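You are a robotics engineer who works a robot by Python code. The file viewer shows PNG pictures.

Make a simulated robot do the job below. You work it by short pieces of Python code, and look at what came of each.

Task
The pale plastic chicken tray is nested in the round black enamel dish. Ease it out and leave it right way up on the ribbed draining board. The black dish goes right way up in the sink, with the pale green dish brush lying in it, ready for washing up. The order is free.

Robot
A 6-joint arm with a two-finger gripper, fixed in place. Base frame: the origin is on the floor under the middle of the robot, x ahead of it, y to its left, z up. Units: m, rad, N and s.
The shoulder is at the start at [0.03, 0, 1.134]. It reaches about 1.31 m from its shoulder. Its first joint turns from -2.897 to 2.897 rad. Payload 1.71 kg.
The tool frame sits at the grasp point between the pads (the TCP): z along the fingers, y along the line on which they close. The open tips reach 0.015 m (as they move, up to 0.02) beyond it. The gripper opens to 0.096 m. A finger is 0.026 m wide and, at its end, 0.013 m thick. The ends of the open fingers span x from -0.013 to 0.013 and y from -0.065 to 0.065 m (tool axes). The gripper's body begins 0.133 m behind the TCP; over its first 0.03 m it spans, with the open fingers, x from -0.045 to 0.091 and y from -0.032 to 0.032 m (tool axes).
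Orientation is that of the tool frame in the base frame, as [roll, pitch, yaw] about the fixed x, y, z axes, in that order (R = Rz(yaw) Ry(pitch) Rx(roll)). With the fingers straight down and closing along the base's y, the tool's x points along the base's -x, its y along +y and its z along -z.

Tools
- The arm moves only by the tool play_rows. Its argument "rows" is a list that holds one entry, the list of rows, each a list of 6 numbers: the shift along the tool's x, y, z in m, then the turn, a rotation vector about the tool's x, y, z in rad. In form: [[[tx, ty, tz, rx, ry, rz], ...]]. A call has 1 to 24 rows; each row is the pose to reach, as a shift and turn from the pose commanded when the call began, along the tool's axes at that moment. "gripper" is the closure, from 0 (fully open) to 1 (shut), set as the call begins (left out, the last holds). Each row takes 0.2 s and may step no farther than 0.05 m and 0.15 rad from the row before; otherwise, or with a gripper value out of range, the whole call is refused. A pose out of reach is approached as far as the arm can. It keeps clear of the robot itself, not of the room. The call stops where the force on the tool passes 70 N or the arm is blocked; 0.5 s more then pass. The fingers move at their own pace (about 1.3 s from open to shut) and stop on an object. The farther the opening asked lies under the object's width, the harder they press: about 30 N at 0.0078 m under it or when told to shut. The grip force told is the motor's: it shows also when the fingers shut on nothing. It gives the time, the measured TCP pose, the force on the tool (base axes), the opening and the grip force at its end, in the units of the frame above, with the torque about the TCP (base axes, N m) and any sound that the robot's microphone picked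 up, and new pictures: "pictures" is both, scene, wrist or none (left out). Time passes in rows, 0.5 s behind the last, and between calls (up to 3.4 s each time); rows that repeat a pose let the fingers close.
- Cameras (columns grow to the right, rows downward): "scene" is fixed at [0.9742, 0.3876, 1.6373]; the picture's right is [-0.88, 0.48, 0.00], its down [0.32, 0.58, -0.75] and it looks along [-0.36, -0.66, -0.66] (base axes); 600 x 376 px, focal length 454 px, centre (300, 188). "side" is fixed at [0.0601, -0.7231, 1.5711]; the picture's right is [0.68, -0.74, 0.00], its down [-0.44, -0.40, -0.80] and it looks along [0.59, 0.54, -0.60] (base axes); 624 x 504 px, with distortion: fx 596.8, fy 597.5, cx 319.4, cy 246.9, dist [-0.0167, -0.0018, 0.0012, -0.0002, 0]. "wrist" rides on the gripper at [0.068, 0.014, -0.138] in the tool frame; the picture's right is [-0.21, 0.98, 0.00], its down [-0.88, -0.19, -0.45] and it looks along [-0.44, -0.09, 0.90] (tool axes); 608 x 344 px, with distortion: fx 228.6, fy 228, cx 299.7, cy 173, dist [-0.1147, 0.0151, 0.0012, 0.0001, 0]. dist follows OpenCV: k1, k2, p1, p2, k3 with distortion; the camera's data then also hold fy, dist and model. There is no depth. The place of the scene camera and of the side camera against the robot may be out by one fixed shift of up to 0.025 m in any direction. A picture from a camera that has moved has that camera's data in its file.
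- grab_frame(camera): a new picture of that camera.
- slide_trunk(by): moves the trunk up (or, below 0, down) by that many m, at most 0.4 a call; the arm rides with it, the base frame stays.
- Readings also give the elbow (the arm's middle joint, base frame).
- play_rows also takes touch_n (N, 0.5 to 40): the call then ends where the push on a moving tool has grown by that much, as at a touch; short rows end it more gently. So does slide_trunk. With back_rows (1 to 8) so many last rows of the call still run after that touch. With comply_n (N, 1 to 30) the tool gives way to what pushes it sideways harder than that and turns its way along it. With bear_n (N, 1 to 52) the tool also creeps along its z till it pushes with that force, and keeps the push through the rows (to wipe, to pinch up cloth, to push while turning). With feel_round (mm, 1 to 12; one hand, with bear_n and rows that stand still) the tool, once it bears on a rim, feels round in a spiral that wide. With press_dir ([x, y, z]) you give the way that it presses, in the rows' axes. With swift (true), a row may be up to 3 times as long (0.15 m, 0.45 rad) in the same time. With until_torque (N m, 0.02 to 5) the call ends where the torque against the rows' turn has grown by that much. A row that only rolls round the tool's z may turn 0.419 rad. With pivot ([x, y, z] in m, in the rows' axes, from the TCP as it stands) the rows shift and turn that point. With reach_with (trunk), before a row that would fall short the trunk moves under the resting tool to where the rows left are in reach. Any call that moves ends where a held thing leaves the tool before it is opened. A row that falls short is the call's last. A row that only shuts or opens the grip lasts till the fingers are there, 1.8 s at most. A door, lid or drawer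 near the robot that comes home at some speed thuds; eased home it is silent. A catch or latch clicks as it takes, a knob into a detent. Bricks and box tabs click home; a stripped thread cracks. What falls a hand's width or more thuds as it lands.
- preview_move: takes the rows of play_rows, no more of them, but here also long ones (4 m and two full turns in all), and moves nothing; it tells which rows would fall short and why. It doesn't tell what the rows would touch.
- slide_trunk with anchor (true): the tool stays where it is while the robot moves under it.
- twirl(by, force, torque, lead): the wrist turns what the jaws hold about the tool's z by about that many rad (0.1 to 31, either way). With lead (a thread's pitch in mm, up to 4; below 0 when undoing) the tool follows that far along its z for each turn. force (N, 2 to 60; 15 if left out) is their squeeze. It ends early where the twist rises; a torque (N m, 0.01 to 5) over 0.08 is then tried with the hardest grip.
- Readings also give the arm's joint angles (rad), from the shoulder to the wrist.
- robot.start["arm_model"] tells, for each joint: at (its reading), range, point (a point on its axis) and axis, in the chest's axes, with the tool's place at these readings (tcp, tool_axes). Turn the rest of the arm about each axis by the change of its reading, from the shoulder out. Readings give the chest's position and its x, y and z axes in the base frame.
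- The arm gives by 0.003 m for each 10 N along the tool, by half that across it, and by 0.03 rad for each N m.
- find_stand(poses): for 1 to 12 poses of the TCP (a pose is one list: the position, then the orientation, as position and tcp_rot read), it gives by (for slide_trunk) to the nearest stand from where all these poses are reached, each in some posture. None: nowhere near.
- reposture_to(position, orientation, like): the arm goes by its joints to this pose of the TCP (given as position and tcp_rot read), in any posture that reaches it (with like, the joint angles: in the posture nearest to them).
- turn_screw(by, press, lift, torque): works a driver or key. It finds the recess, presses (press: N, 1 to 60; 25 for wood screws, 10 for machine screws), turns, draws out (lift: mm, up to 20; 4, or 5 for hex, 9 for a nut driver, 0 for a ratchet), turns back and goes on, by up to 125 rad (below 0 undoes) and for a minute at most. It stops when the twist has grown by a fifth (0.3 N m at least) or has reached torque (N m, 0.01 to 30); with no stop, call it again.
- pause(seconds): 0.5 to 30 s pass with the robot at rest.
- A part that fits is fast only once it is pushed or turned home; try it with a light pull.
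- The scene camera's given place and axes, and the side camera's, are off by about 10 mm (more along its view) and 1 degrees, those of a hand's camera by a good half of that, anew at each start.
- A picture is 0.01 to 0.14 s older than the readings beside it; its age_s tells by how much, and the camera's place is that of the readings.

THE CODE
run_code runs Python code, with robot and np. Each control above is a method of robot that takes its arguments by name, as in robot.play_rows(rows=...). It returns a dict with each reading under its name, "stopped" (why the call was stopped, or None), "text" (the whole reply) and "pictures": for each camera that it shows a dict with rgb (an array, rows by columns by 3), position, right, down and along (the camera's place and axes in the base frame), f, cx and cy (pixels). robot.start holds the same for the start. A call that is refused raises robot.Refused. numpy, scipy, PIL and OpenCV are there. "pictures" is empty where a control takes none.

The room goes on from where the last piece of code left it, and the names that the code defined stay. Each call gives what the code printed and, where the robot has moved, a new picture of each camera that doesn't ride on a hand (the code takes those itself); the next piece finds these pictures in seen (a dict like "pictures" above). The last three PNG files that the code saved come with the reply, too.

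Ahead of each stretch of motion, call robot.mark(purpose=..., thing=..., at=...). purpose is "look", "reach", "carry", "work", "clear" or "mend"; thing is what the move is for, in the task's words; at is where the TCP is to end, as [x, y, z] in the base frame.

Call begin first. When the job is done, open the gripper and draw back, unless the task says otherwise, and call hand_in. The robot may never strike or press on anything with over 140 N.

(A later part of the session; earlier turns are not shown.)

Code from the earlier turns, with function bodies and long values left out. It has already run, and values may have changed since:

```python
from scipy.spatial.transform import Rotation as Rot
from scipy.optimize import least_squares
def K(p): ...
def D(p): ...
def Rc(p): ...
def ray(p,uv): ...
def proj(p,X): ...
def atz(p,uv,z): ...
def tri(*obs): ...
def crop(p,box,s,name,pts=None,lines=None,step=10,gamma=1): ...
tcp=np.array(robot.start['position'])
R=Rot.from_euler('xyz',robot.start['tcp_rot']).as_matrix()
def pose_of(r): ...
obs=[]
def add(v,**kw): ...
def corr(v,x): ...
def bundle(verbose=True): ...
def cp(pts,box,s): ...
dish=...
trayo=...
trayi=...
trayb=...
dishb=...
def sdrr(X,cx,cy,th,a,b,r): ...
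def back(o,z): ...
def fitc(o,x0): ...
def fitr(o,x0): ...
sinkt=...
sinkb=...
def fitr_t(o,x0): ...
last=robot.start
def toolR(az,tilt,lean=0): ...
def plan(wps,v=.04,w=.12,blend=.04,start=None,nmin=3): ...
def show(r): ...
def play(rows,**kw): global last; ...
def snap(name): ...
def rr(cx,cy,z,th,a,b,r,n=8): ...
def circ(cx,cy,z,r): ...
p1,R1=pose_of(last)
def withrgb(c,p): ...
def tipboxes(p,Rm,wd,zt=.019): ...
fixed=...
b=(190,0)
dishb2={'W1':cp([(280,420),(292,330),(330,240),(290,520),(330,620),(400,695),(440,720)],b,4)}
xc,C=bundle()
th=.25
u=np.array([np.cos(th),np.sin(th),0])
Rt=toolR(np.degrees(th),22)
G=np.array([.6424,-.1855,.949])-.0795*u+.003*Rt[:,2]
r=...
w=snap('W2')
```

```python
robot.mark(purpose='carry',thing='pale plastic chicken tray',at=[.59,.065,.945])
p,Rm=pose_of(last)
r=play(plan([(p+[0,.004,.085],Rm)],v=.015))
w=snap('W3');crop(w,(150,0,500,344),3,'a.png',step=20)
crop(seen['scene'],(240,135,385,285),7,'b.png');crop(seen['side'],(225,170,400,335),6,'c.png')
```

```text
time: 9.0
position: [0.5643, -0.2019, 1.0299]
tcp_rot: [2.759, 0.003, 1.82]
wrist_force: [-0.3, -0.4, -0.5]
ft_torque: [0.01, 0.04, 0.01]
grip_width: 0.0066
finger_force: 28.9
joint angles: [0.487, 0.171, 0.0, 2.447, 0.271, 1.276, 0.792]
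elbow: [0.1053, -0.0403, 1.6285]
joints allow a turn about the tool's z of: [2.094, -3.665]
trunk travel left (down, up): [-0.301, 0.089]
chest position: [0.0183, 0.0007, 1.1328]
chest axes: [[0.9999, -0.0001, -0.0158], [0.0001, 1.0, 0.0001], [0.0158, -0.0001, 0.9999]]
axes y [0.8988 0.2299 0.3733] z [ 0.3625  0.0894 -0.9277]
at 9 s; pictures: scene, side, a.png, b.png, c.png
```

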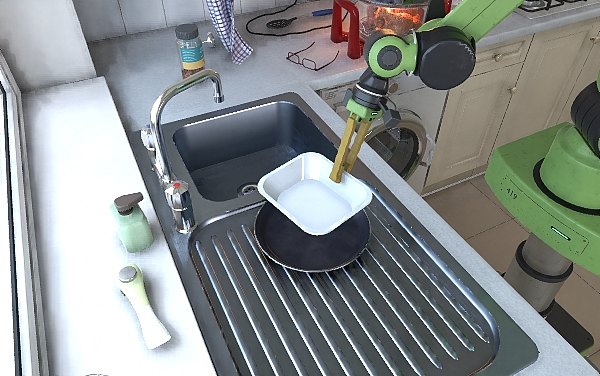

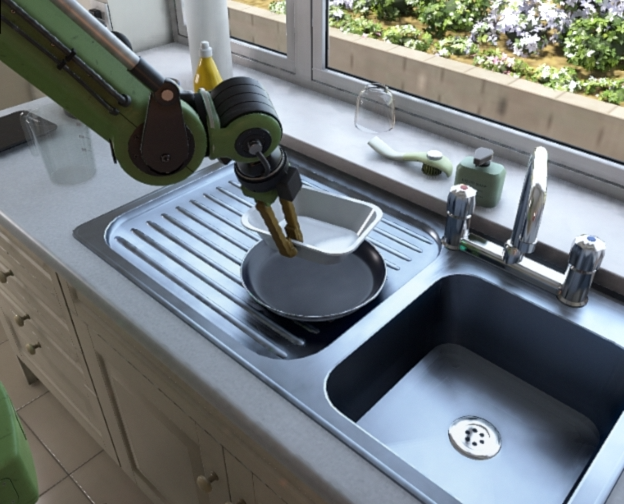

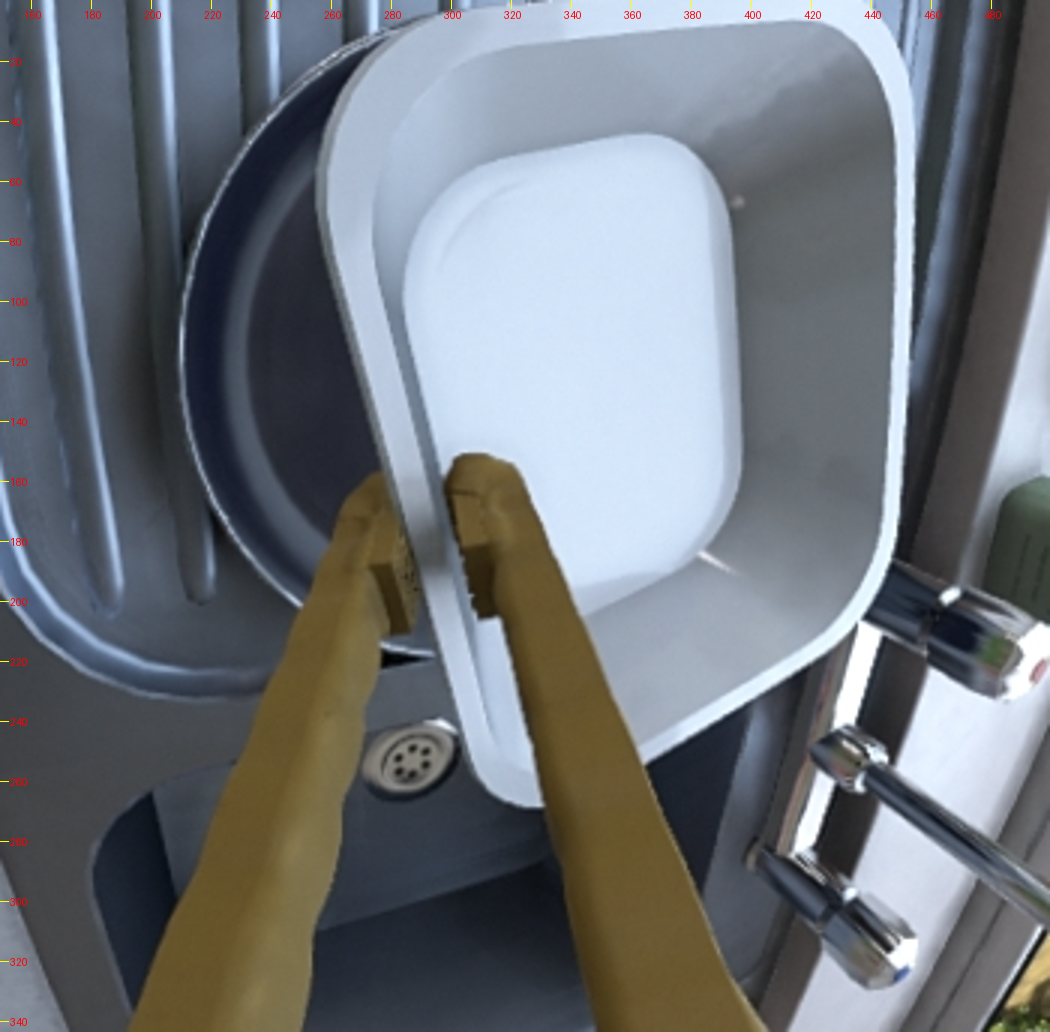

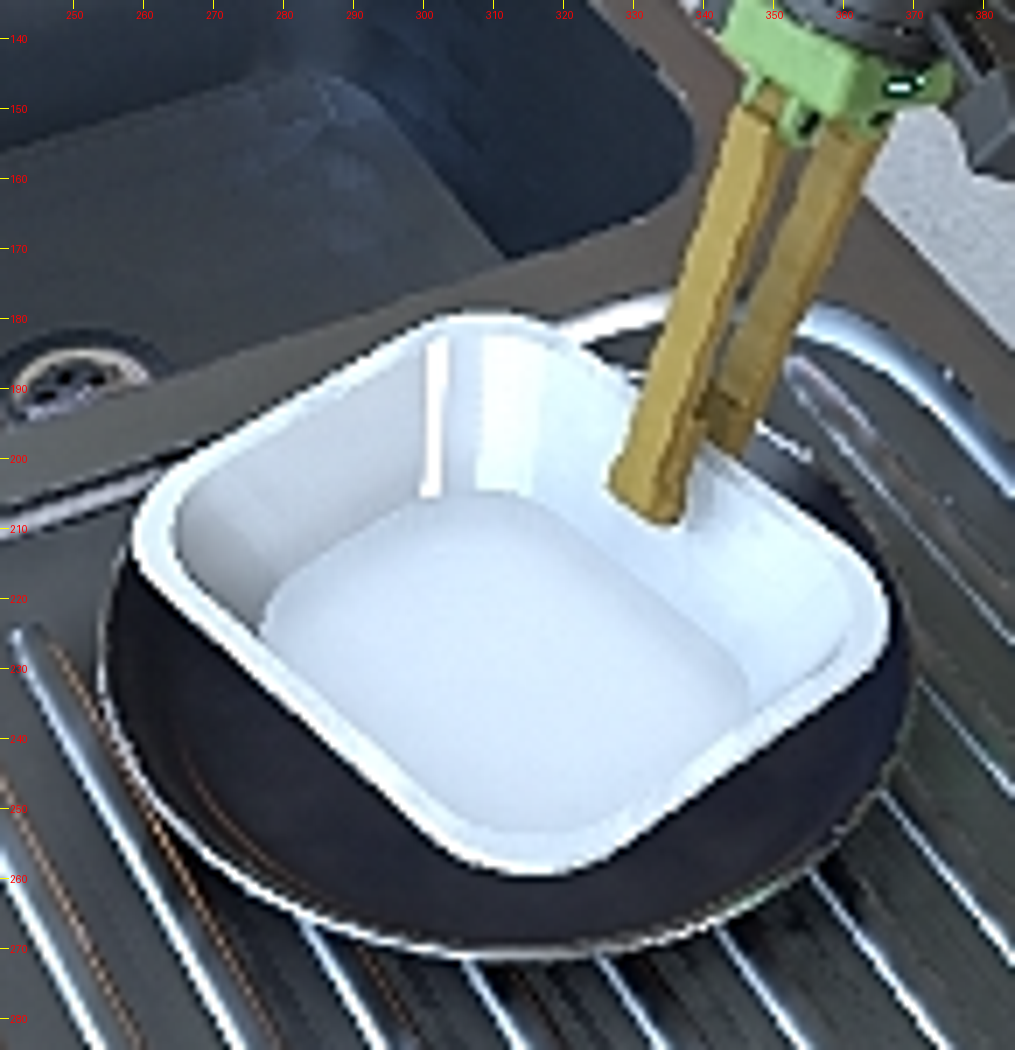

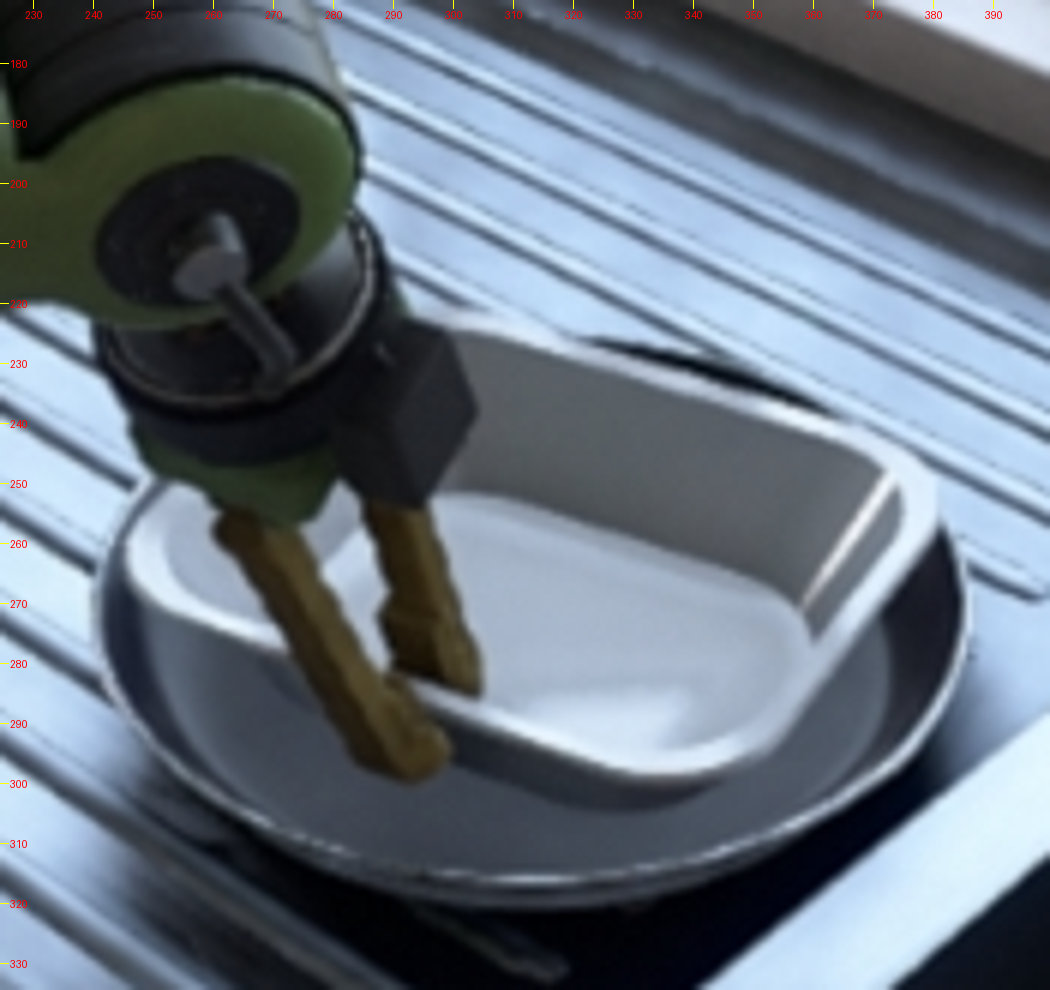

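```python
S3,D3=seen['scene'],seen['side']
b=(150,0)
o2={'W2':cp([(316,190),(345,80),(420,16),(920,70),(933,200),(921,400),(905,580),(860,645),(700,733),(520,806),(470,770),(425,600),(380,440),(335,290)],b,3)}
o3={'W3':cp([(316,190),(345,80),(420,16),(900,55),(917,200),(908,400),(893,575),(840,642),(700,733),(520,806),(470,770),(425,600),(380,440),(335,290)],b,3)}
def fitpose(o,x0):
    def res(x):
        Rm=(Rot.from_rotvec([0,0,x[3]])*Rot.from_rotvec([x[4],x[5],0])).as_matrix();c=x[:3];n=Rm[:,2];X=[]
        for v in o:
            for uv in o[v]:
                oo,d=ray(C[v],uv);X.append(Rm.T@(oo+d*((c-oo)@n)/(d@n)-c))
        return sdrr(np.array(X),0,0,0,.0845,.0991,.0368)
    s=least_squares(res,x0);return s.x,s.fun.std()
print(fitpose(o2,[.64,-.185,.949,.25,0,0]));print(fitpose(o3,[.64,-.185,1.03,.25,0,0]))
crop(S3,(240,135,385,285),7,'b.png',gamma=.6);crop(D3,(225,170,400,335),6,'c.png',gamma=.6)
```

```text
(array([ 0.6399, -0.1844,  0.9446,  0.2362, -0.0353, -0.0182]), np.float64(0.0008708471848148678))
(array([ 0.6409, -0.1817,  1.0269,  0.2531, -0.0226,  0.0373]), np.float64(0.0008191936943094956))
at 9 s; pictures: b.png, c.png
```

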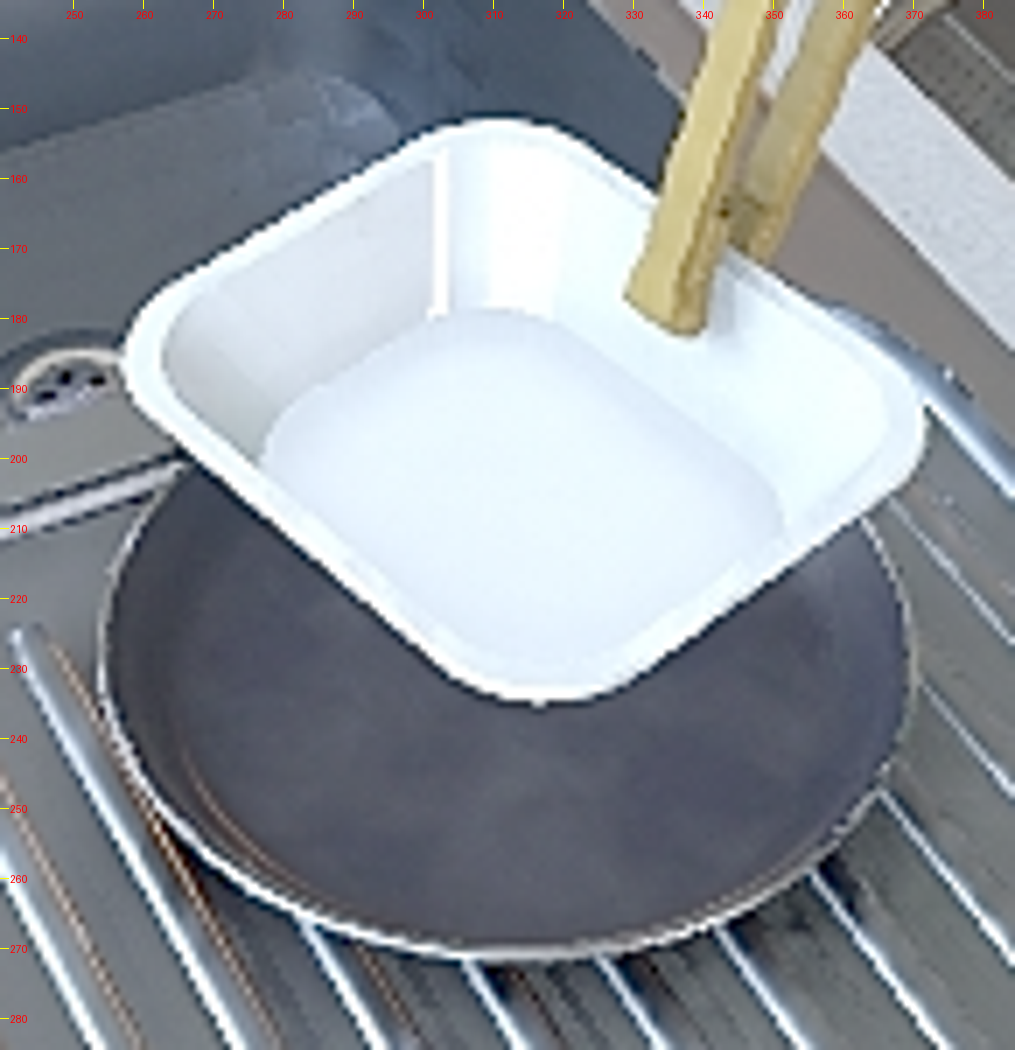

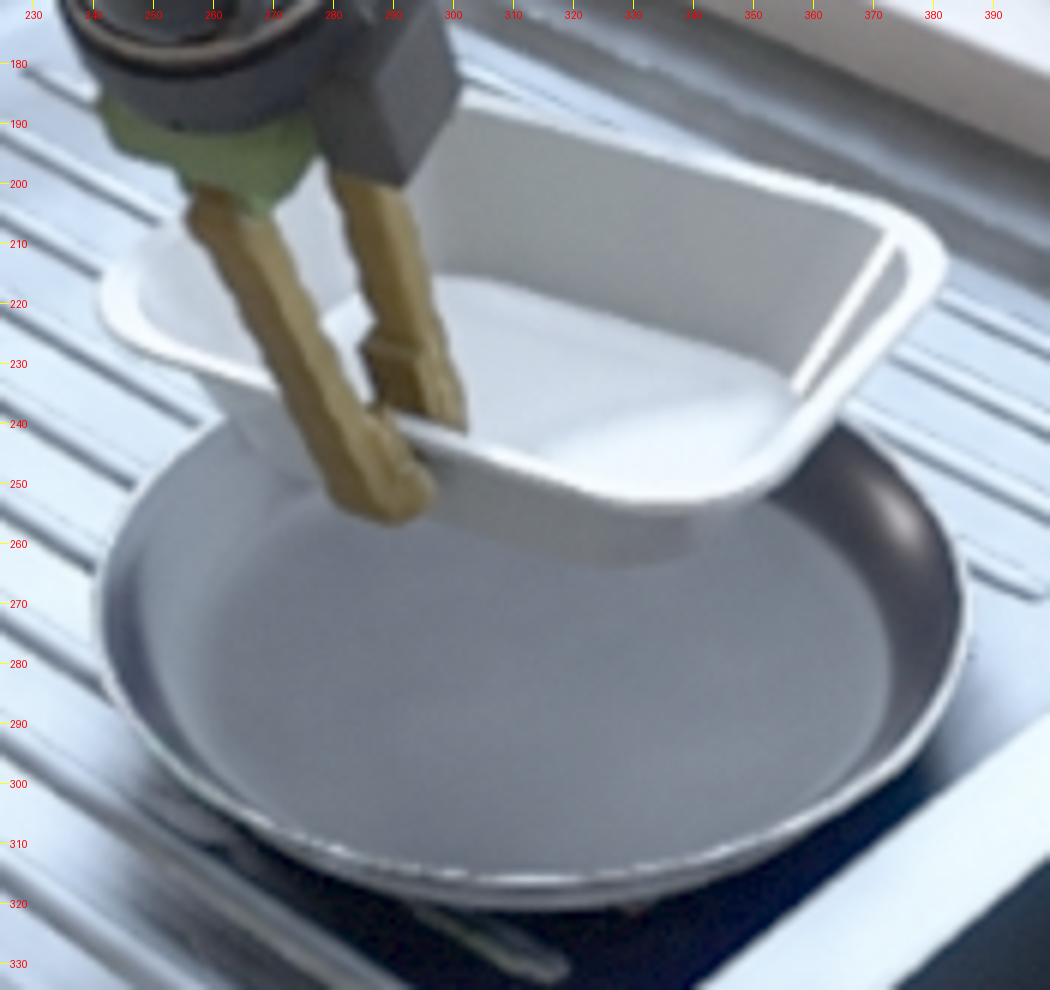

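```python
Rp=toolR(1,25);T=np.array([.595,.06,.944])
robot.mark(purpose='carry',thing='pale plastic chicken tray',at=T.tolist())
r=play(plan([(T+[0,0,.075],Rp),(T+[0,0,.014],Rp)],v=.03,blend=.05))
if r['stopped'] is None:
    r=play(plan([(T-[0,0,.008],Rp)],v=.003),touch_n=2)
w=snap('W4');crop(w,(0,0,608,344),2,'a.png',step=20,gamma=.7)
```

```text
time: 12.1
position: [0.5932, 0.0589, 0.9617]
tcp_rot: [2.703, -0.004, 1.592]
wrist_force: [0.7, -0.6, -0.1]
ft_torque: [-0.02, -0.01, 0.0]
grip_width: 0.0066
finger_force: 29.1
joint angles: [-0.129, 0.29, 0.0, 2.697, -0.047, 1.119, 1.689]
elbow: [0.1718, 0.0185, 1.6105]
joints allow a turn about the tool's z of: [1.222, -4.538]
trunk travel left (down, up): [-0.301, 0.089]
chest position: [0.018, 0.0007, 1.1329]
chest axes: [[0.9999, 0.0, -0.0155], [0.0, 1.0, 0.0], [0.0155, 0.0, 0.9999]]
axes y [0.9052 0.0175 0.4247] z [ 0.4245  0.0126 -0.9053]
time: 14.4
position: [0.5966, 0.0616, 0.9431]
tcp_rot: [2.703, -0.003, 1.592]
wrist_force: [0.2, 0.3, 0.7]
ft_torque: [-0.03, -0.06, 0.03]
grip_width: 0.0066
finger_force: 29.7
joint angles: [-0.131, 0.342, 0.0, 2.751, -0.051, 1.117, 1.693]
elbow: [0.1971, 0.0207, 1.6053]
joints allow a turn about the tool's z of: [1.222, -4.712]
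trunk travel left (down, up): [-0.301, 0.089]
chest position: [0.0181, 0.0008, 1.1328]
chest axes: [[0.9999, 0.0, -0.0156], [0.0, 1.0, -0.0001], [0.0156, 0.0001, 0.9999]]
stopped in row 9: the force on the tool changed by as much as was asked; the commanded pose now lies on the row's line, as far along as the tool got
axes y [0.9052 0.0179 0.4247] z [ 0.4245  0.0117 -0.9053]
at 14 s; pictures: scene, side, a.png
```

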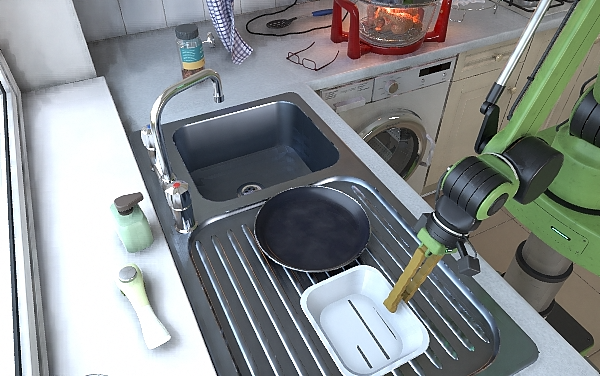

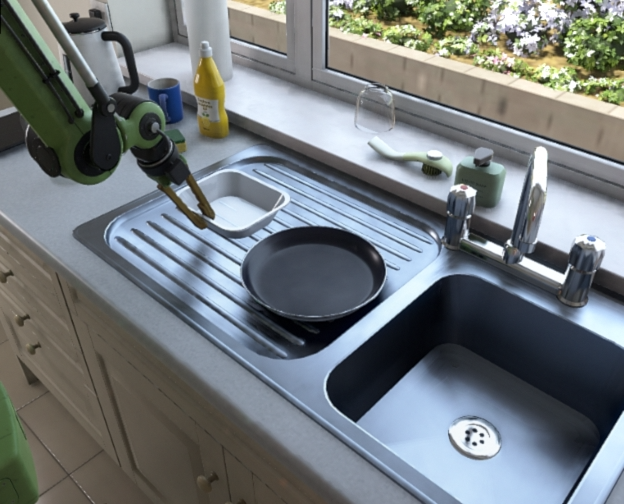

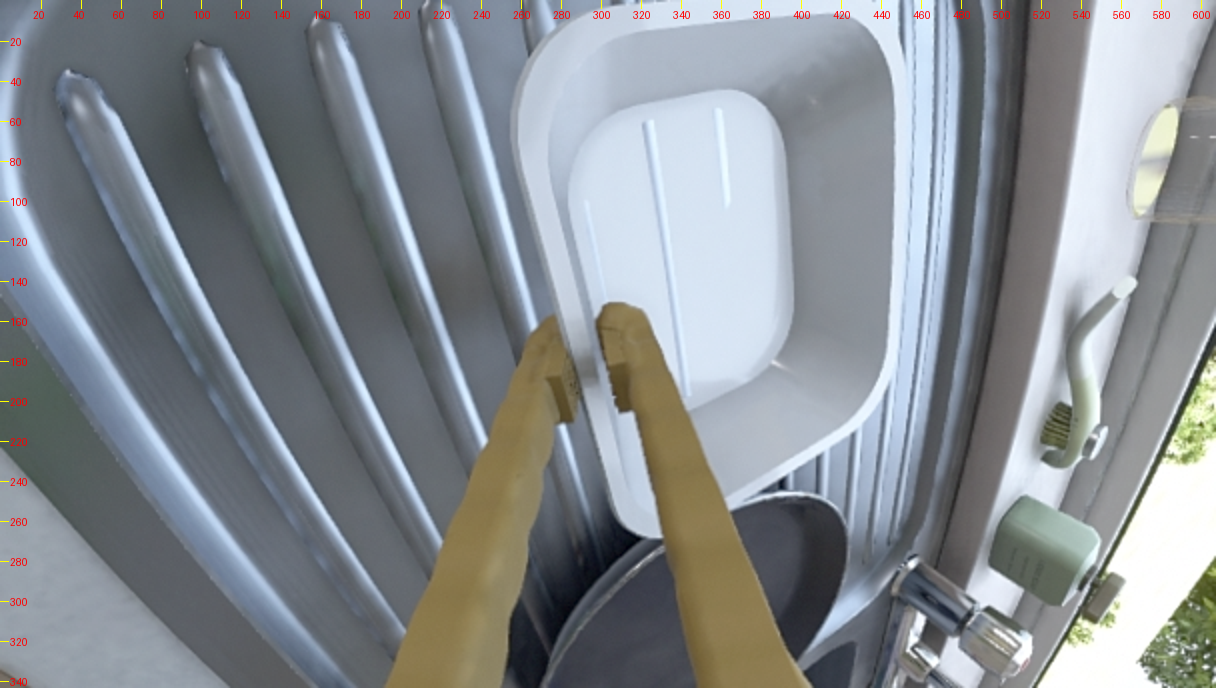

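```python
def avg(cam,n=8):
    a=[robot.grab_frame(camera=cam)['pictures'][cam]['rgb'].astype(float) for _ in range(n)]
    return {'rgb':np.mean(a,0).round().astype(np.uint8)}
S4=withrgb(C['S'],avg('scene',3));D4=withrgb(C['D'],avg('side',3))
crop(S4,(245,175,380,282),8,'a.png',gamma=.5);crop(D4,(230,215,395,335),7,'b.png',gamma=.5);crop(C['W4'],(260,230,440,344),6,'c.png',gamma=.5)
```

```text
at 14 s; pictures: a.png, b.png, c.png
```

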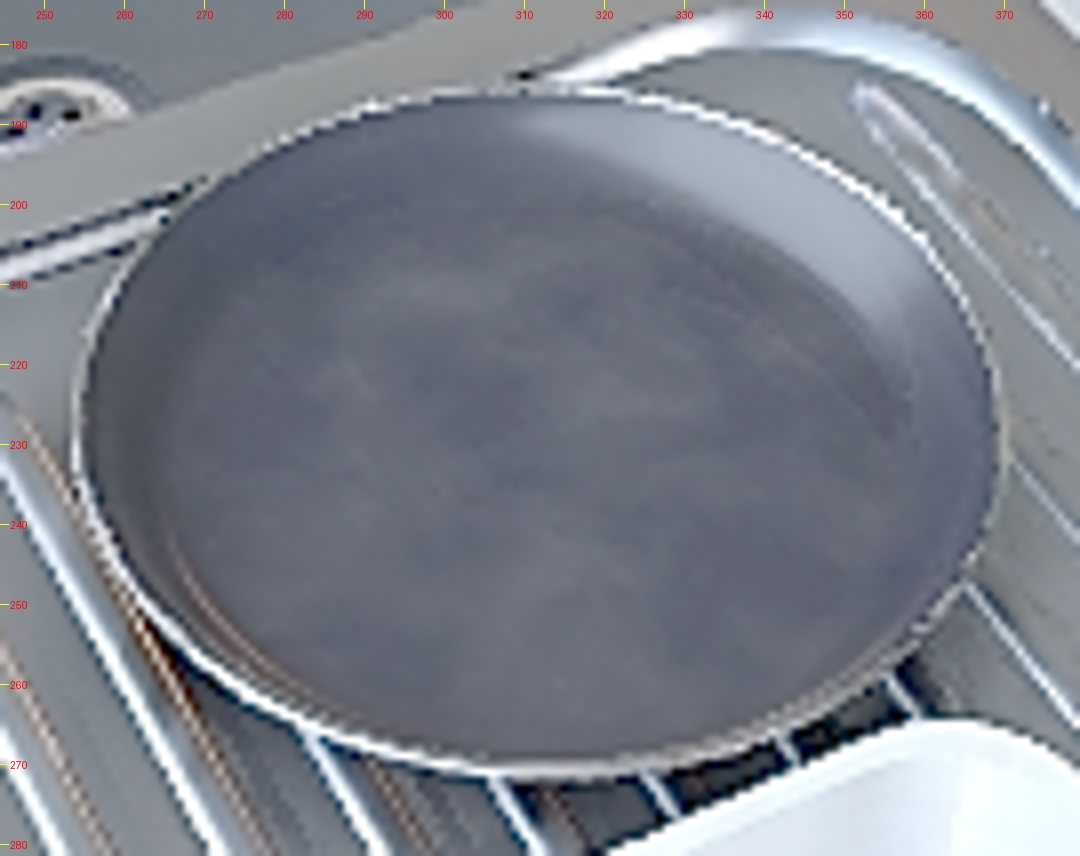

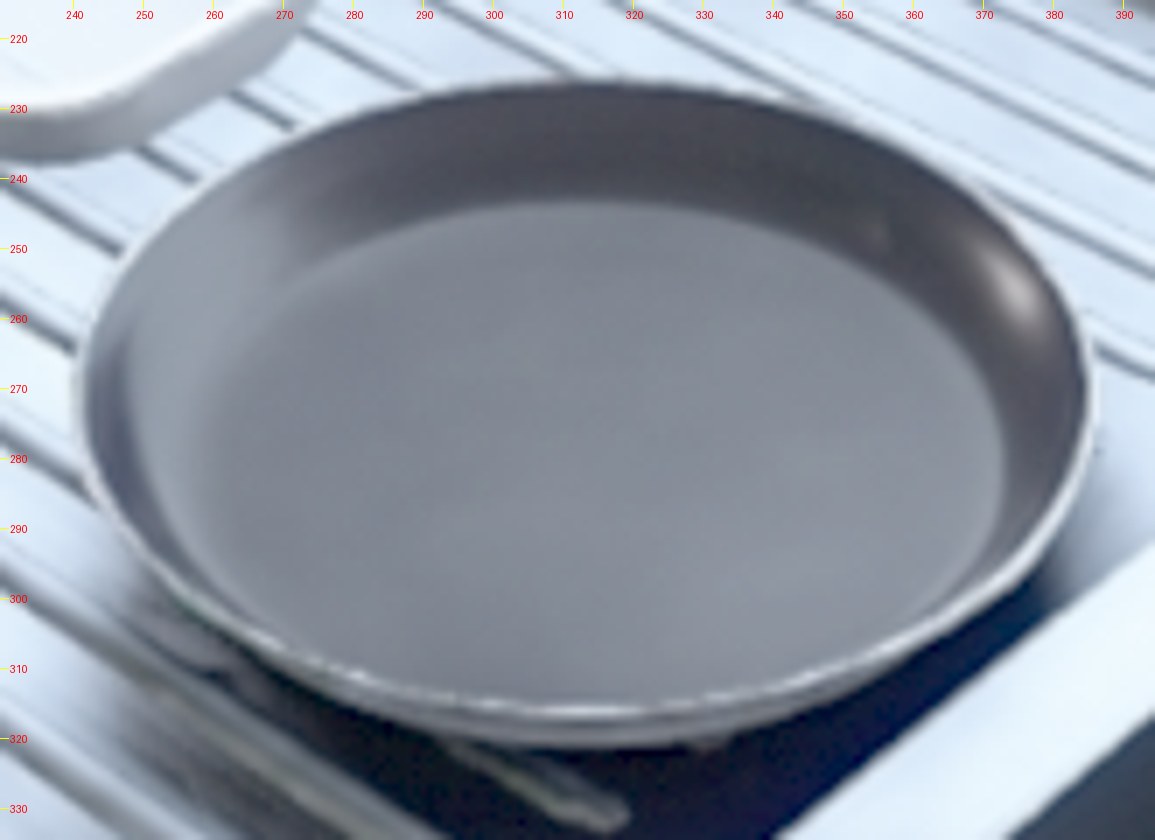

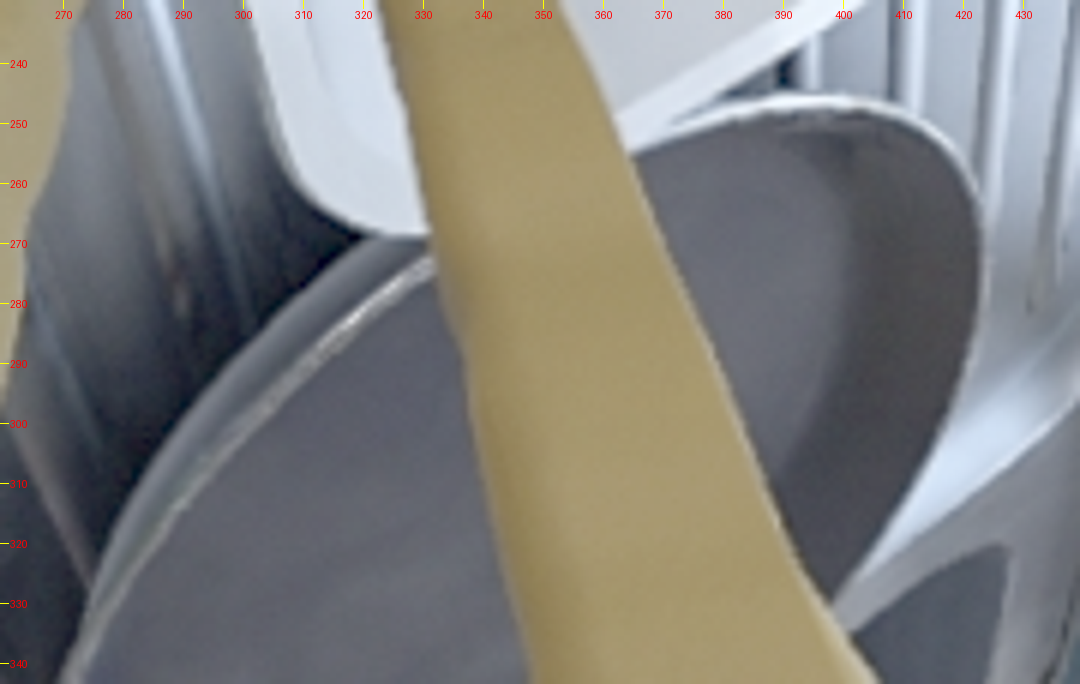

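```python
dish['S']+=cp([(520,90),(400,100),(250,160),(130,255),(85,360),(650,100)],(245,175),8)
dish['D']+=cp([(78,400),(95,500),(130,260),(250,150),(420,93),(600,78),(800,108),(980,200)],(230,215),7)
dish['W4']=cp([(100,620),(180,510),(270,405),(360,315),(430,262),(680,130),(800,103),(900,115),(965,175),(985,260),(960,390),(900,510)],(260,230),6)
xd,_=fitc(dish,[.65,-.2,.93,.11]);print(xd,_)
fl={'D':cp([(200,480),(225,360),(300,275),(420,222),(580,200),(740,220),(880,280),(970,365),(1005,470),(985,570),(215,570)],(230,215),7),
    'W4':cp([(810,160),(850,230),(845,330),(800,450)],(260,230),6)}
def fitcc(o,c):
    s=least_squares(lambda x:np.linalg.norm(back(o,x[0])[:,:2]-c,axis=1)-x[1],[.905,.1]);return s.x,s.fun.std()
sD=least_squares(lambda x:np.linalg.norm(back({'D':dish['D']},xd[2])[:,:2]-x[:2],axis=1)-x[2],[.64,-.18,.12]).x;print('D rim',sD)
print('floor D',fitcc({'D':fl['D']},sD[:2]),'all',fitcc(fl,xd[:2]))
print('W1 outer ring',fitcc({'W1':dishb['W1']},xd[:2]),'inner',fitcc(dishb2,xd[:2]))
# silhouette of the outer wall
for v,uv in [('D',cp([(580,748)],(230,215),7)[0]),('D',cp([(580,711)],(230,215),7)[0]),('W4',cp([(300,292)],(260,230),6)[0]),('W4',cp([(345,330)],(260,230),6)[0])]:
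    print(v,[(z,round(float(np.linalg.norm(atz(C[v],uv,z)[:2]-xd[:2])),4)) for z in (.898,.902,.906,.91,.915,.92,.925)])
for n,o in [('outer',{'W1':dishb['W1']}),('inner',dishb2)]:
    print(n,[(z,np.linalg.norm(back(o,z)[:,:2]-xd[:2],axis=1).mean().round(4)) for z in(.898,.902,.906)])
```

```text
[ 0.6381 -0.1825  0.9256  0.1226] 0.0011056831075352126
D rim [ 0.6365 -0.1823  0.1224]
floor D (array([0.9008, 0.1004]), np.float64(0.002995869328012451)) all (array([0.9022, 0.1003]), np.float64(0.002999898771123718))
W1 outer ring (array([0.914 , 0.1069]), np.float64(0.0006725219663515724)) inner (array([0.8975, 0.0974]), np.float64(0.0008777342304228632))
D [(0.898, 0.106), (0.902, 0.1102), (0.906, 0.1144), (0.91, 0.1187), (0.915, 0.1239), (0.92, 0.1292), (0.925, 0.1345)]
D [(0.898, 0.0939), (0.902, 0.0982), (0.906, 0.1024), (0.91, 0.1067), (0.915, 0.1121), (0.92, 0.1175), (0.925, 0.1229)]
W4 [(0.898, 0.1027), (0.902, 0.1078), (0.906, 0.1129), (0.91, 0.118), (0.915, 0.1243), (0.92, 0.1307), (0.925, 0.137)]
W4 [(0.898, 0.085), (0.902, 0.0905), (0.906, 0.096), (0.91, 0.1015), (0.915, 0.1084), (0.92, 0.1153), (0.925, 0.1222)]
outer [(0.898, np.float64(0.1065)), (0.902, np.float64(0.1066)), (0.906, np.float64(0.1066))]
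inner [(0.898, np.float64(0.0975)), (0.902, np.float64(0.0977)), (0.906, np.float64(0.098))]
at 14 s; pictures: none, as the robot has not moved
```

```python
def box(x,y,z,n=5):
    g=np.array(np.meshgrid(np.linspace(*x,n),np.linspace(*y,n),np.linspace(*z,n))).reshape(3,-1).T
    e=(np.isclose(g[:,0],x[0])|np.isclose(g[:,0],x[1])).astype(int)+(np.isclose(g[:,1],y[0])|np.isclose(g[:,1],y[1]))+(np.isclose(g[:,2],z[0])|np.isclose(g[:,2],z[1]))
    return g[e>=2]
tt=np.linspace(0,2*np.pi,24,endpoint=False)
Rcam=np.array([[-.21,.98,0],[-.88,-.19,-.45],[-.44,-.09,.9]]).T
def handpts(p,Rm,wd=.005):
    parts={}
    parts['fing']=np.array([[x,s*(np.interp(z,[-.133,.019],[.027,wd/2+.014])),z] for s in(1,-1) for x in(-.013,.013) for z in np.linspace(-.133,.019,10)])
    parts['palm']=box((-.03,.03),(-.032,.032),(-.16,-.133))
    parts['cyl']=np.array([[.036*np.cos(t),.036*np.sin(t),z] for t in tt for z in(-.16,-.175,-.19,-.205,-.22)])
    parts['box']=box((-.05,-.03),(-.016,.016),(-.18,-.135),3)
    parts['cam']=box((-.016,.016),(-.016,.016),(-.026,.002),3)@Rcam.T+[.068,.014,-.138]
    parts={k:v@Rm.T+p for k,v in parts.items()}
    wc=p-.252*Rm[:,2];rad=np.r_[wc[:2]-[.03,0],0];rad/=np.linalg.norm(rad);side=np.cross([0,0,1],rad)
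    a6=np.cross(rad,Rm[:,2]);a6/=np.linalg.norm(a6);b6=np.cross(a6,rad)
    parts['wrist']=np.array([wc+.043*(np.cos(t)*rad+np.sin(t)*b6)+s*.04*a6 for t in tt for s in(1,-1)])
    parts['disc']=np.array([wc-.1*rad+.055*(np.cos(t)*rad+np.sin(t)*np.array([0,0,1]))+s*.045*side for t in tt for s in(1,-1)])
    return parts
allp=lambda d:np.concatenate(list(d.values()))
crop(C['D'],(0,0,320,280),4,'a.png',pts=proj(C['D'],allp(handpts(tcp,R,.096))),gamma=.6,step=20)
p4,R4=pose_of(last)
crop(S4,(370,110,600,320),5,'b.png',pts=proj(S4,allp(handpts(p4,R4))),gamma=.7,step=20)
crop(D4,(0,70,240,240),5,'c.png',pts=proj(D4,allp(handpts(p4,R4))),gamma=.7,step=20)
```

```text
at 14 s; pictures: a.png, b.png, c.png
```

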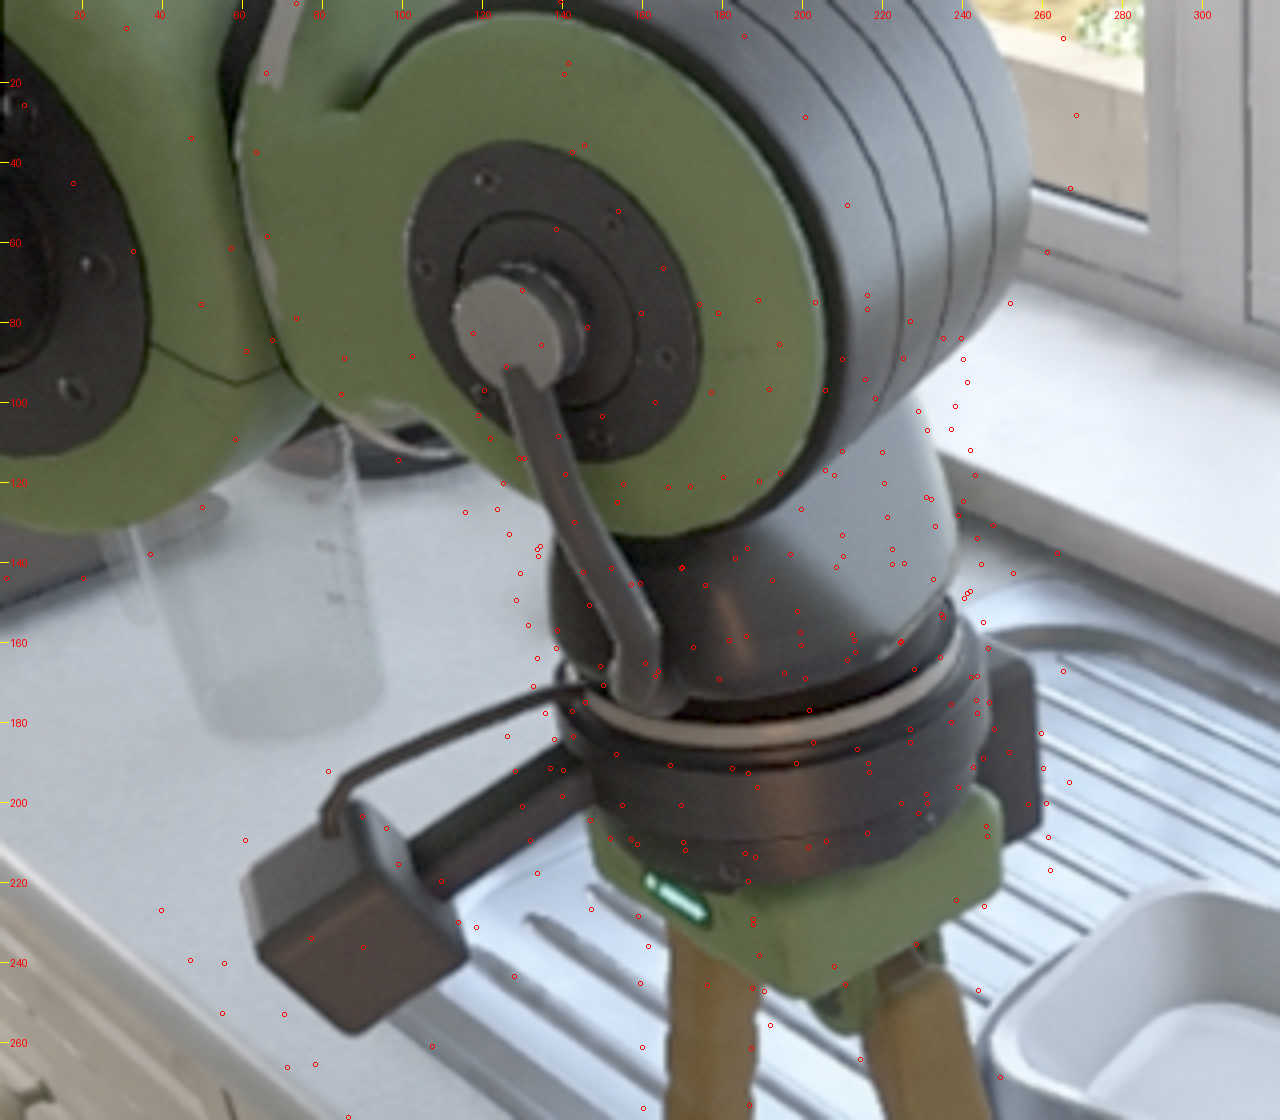

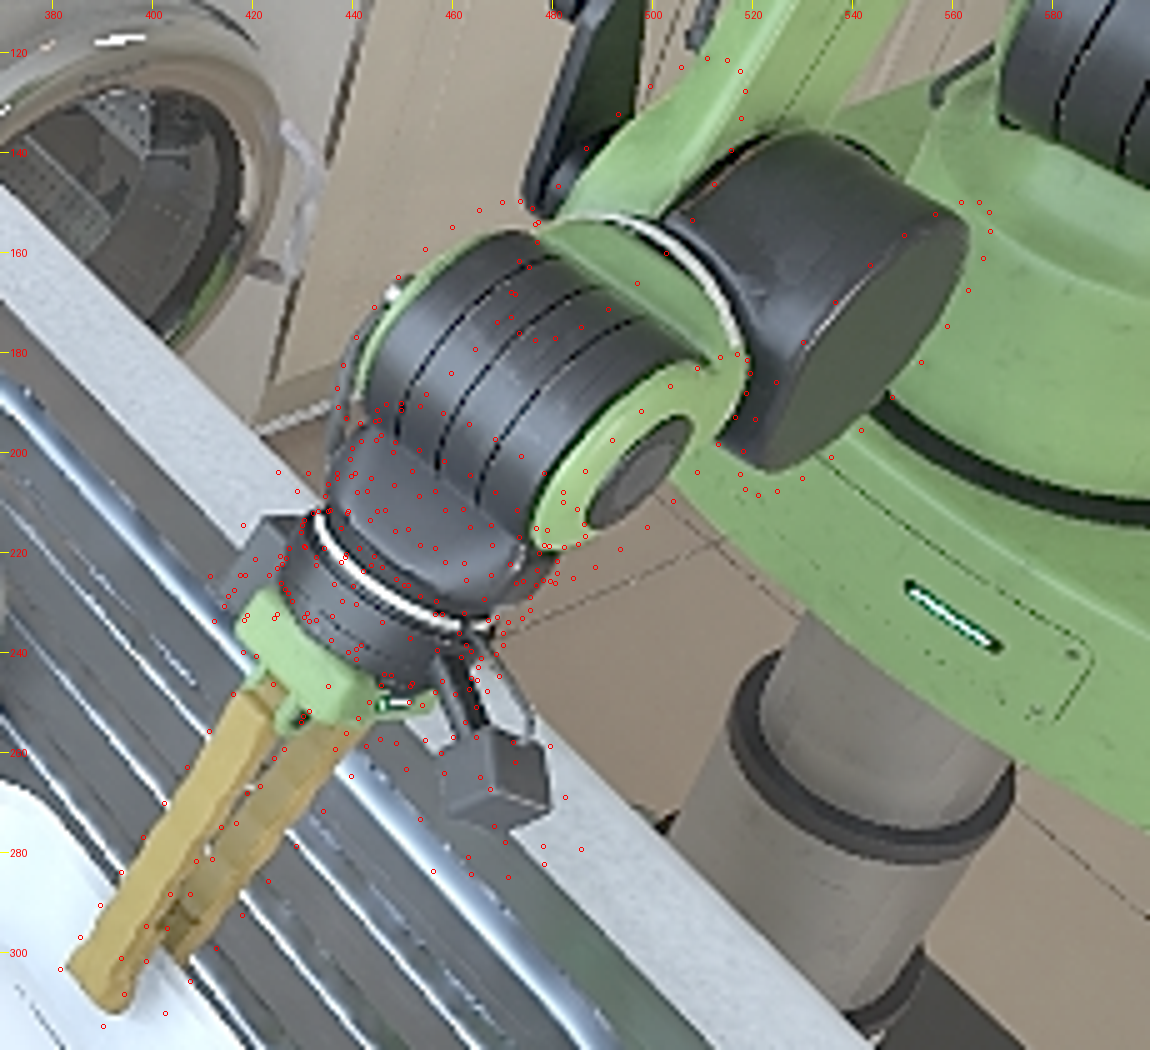

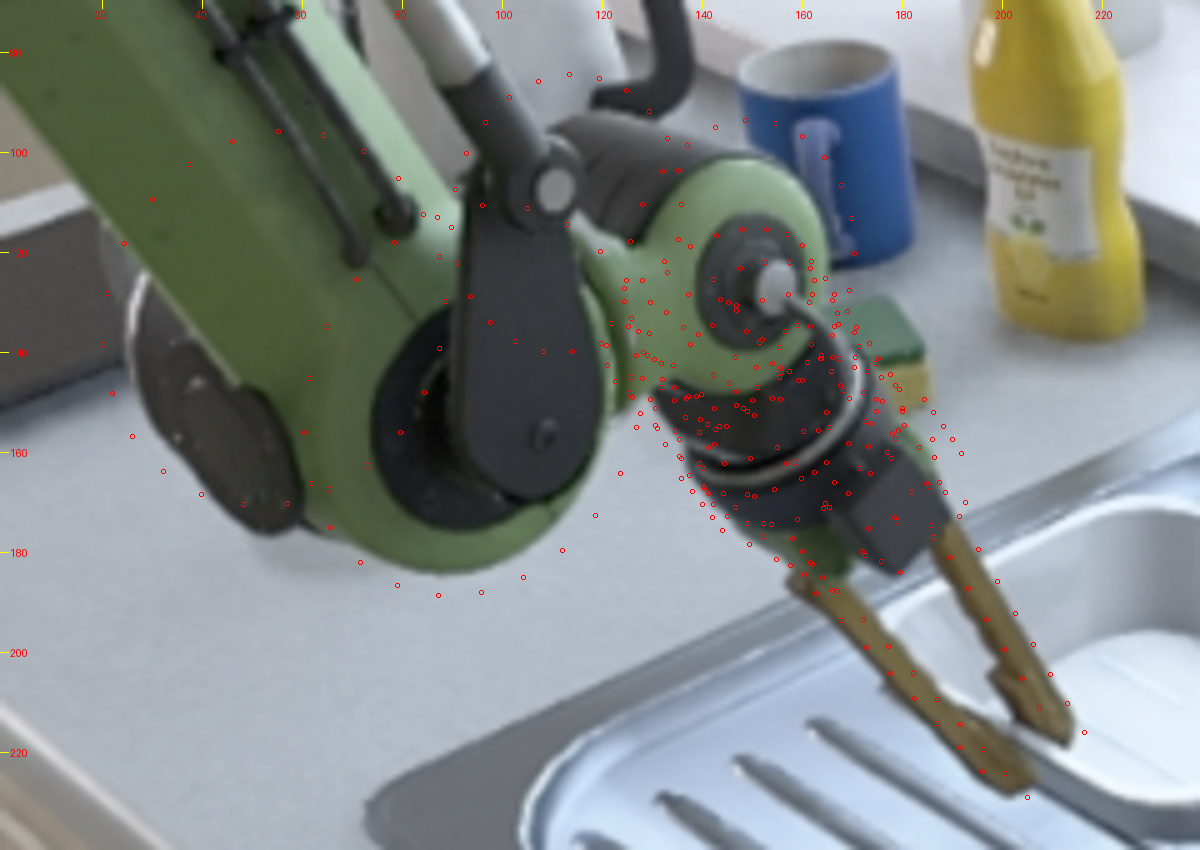

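```python
def sinkclear(X):
    X=np.atleast_2d(X);f=np.clip((X[:,2]-.757)/(.9105-.757),0,1)
    d=-(f*sdrr(X,.635,-.5144,0,.184,.164,.055)+(1-f)*sdrr(X,.634,-.514,0,.174,.152,.041))
    h=X[:,2]-.9105
    return np.where(h>0,np.hypot(np.maximum(d,0),h),d)
def dishpose(c,az,tilt,zr=.757+.027):
    Rm=toolR(az,tilt);h=np.array([np.cos(np.radians(az)),np.sin(np.radians(az)),0])
    return np.r_[c,zr]-.1225*h,Rm
for tilt in(31,35):
  for c in[(.66,-.528),(.672,-.534)]:
    print(tilt,c,'dish gap',sinkclear(circ(*c,.784,.1245)).min().round(3))
    for az in(0,-20,-30,-40,-50):
        print('   ',az,{k:round(float(sinkclear(v).min()),3) for k,v in handpts(*dishpose(c,az,tilt)).items()})
p4,R4=pose_of(last)
for az in(-30,-40,-50):
    Gd,Rd=dishpose(xd[:2],az,31,.9256)
    print(az,Gd,robot.preview_move(rows=[plan([(p4-.07*R4[:,2],R4),(Gd-.09*Rd[:,2],Rd),(Gd,Rd)])])['text'])
Ps,Rs=dishpose((.668,-.532),-30,34)
eul=lambda Rm:Rot.from_matrix(Rm).as_euler('xyz').tolist()
for az in(-30,-50):
    Gd,Rd=dishpose(xd[:2],az,31,.9256)
    print(robot.find_stand(poses=[Gd.tolist()+eul(Rd),Ps.tolist()+eul(Rs),[1.0,-.11,.965]+eul(toolR(5,0))])['text'])
```

```text
31 (0.66, -0.528) dish gap 0.016
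    0 {'fing': -0.007, 'palm': -0.024, 'cyl': -0.027, 'box': 0.0, 'cam': 0.006, 'wrist': 0.033, 'disc': 0.035}
    -20 {'fing': 0.002, 'palm': -0.02, 'cyl': -0.015, 'box': -0.003, 'cam': 0.02, 'wrist': 0.037, 'disc': 0.035}
    -30 {'fing': 0.015, 'palm': -0.008, 'cyl': -0.001, 'box': 0.0, 'cam': 0.002, 'wrist': 0.041, 'disc': 0.035}
    -40 {'fing': 0.028, 'palm': 0.005, 'cyl': 0.009, 'box': 0.01, 'cam': -0.016, 'wrist': 0.046, 'disc': 0.035}
    -50 {'fing': 0.003, 'palm': -0.02, 'cyl': -0.013, 'box': 0.026, 'cam': -0.029, 'wrist': 0.041, 'disc': 0.035}
31 (0.672, -0.534) dish gap 0.01
    0 {'fing': 0.005, 'palm': -0.012, 'cyl': -0.015, 'box': 0.004, 'cam': 0.016, 'wrist': 0.033, 'disc': 0.035}
    -20 {'fing': 0.014, 'palm': -0.008, 'cyl': -0.003, 'box': 0.0, 'cam': 0.026, 'wrist': 0.037, 'disc': 0.035}
    -30 {'fing': 0.027, 'palm': 0.004, 'cyl': 0.008, 'box': 0.008, 'cam': 0.008, 'wrist': 0.041, 'disc': 0.035}
    -40 {'fing': 0.034, 'palm': 0.011, 'cyl': 0.017, 'box': 0.022, 'cam': -0.01, 'wrist': 0.046, 'disc': 0.035}
    -50 {'fing': 0.009, 'palm': -0.014, 'cyl': -0.007, 'box': 0.034, 'cam': -0.023, 'wrist': 0.041, 'disc': 0.035}
35 (0.66, -0.528) dish gap 0.016
    0 {'fing': -0.014, 'palm': -0.032, 'cyl': -0.044, 'box': -0.017, 'cam': -0.006, 'wrist': 0.023, 'disc': 0.025}
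    -20 {'fing': -0.005, 'palm': -0.028, 'cyl': -0.031, 'box': -0.021, 'cam': 0.015, 'wrist': 0.026, 'disc': 0.025}
    -30 {'fing': 0.009, 'palm': -0.015, 'cyl': -0.015, 'box': -0.012, 'cam': -0.003, 'wrist': 0.031, 'disc': 0.025}
    -40 {'fing': 0.023, 'palm': -0.002, 'cyl': -0.002, 'box': 0.003, 'cam': -0.022, 'wrist': 0.037, 'disc': 0.025}
    -50 {'fing': -0.002, 'palm': -0.027, 'cyl': -0.024, 'box': 0.014, 'cam': -0.036, 'wrist': 0.031, 'disc': 0.025}
35 (0.672, -0.534) dish gap 0.01
    0 {'fing': -0.002, 'palm': -0.02, 'cyl': -0.032, 'box': -0.005, 'cam': 0.006, 'wrist': 0.023, 'disc': 0.025}
    -20 {'fing': 0.007, 'palm': -0.016, 'cyl': -0.019, 'box': -0.009, 'cam': 0.022, 'wrist': 0.026, 'disc': 0.025}
    -30 {'fing': 0.021, 'palm': -0.003, 'cyl': -0.003, 'box': -0.0, 'cam': 0.002, 'wrist': 0.031, 'disc': 0.025}
    -40 {'fing': 0.029, 'palm': 0.005, 'cyl': 0.008, 'box': 0.013, 'cam': -0.016, 'wrist': 0.037, 'disc': 0.025}
    -50 {'fing': 0.004, 'palm': -0.021, 'cyl': -0.018, 'box': 0.022, 'cam': -0.03, 'wrist': 0.03, 'disc': 0.025}
-30 [ 0.532  -0.1212  0.9256] would fall short: row 11 (row 11: joint 3 at its end (1 is at the shoulder); short by 0.007 m and 0.0 rad; the last pose is in reach with the trunk moved by -0.05 m; with reach_with the robot looks for a place from which the rows are in reach)
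-40 [ 0.5442 -0.1038  0.9256] every row is in reach
-50 [ 0.5593 -0.0887  0.9256] every row is in reach
by: -0.1
by: -0.1
at 14 s; pictures: scene, side
```

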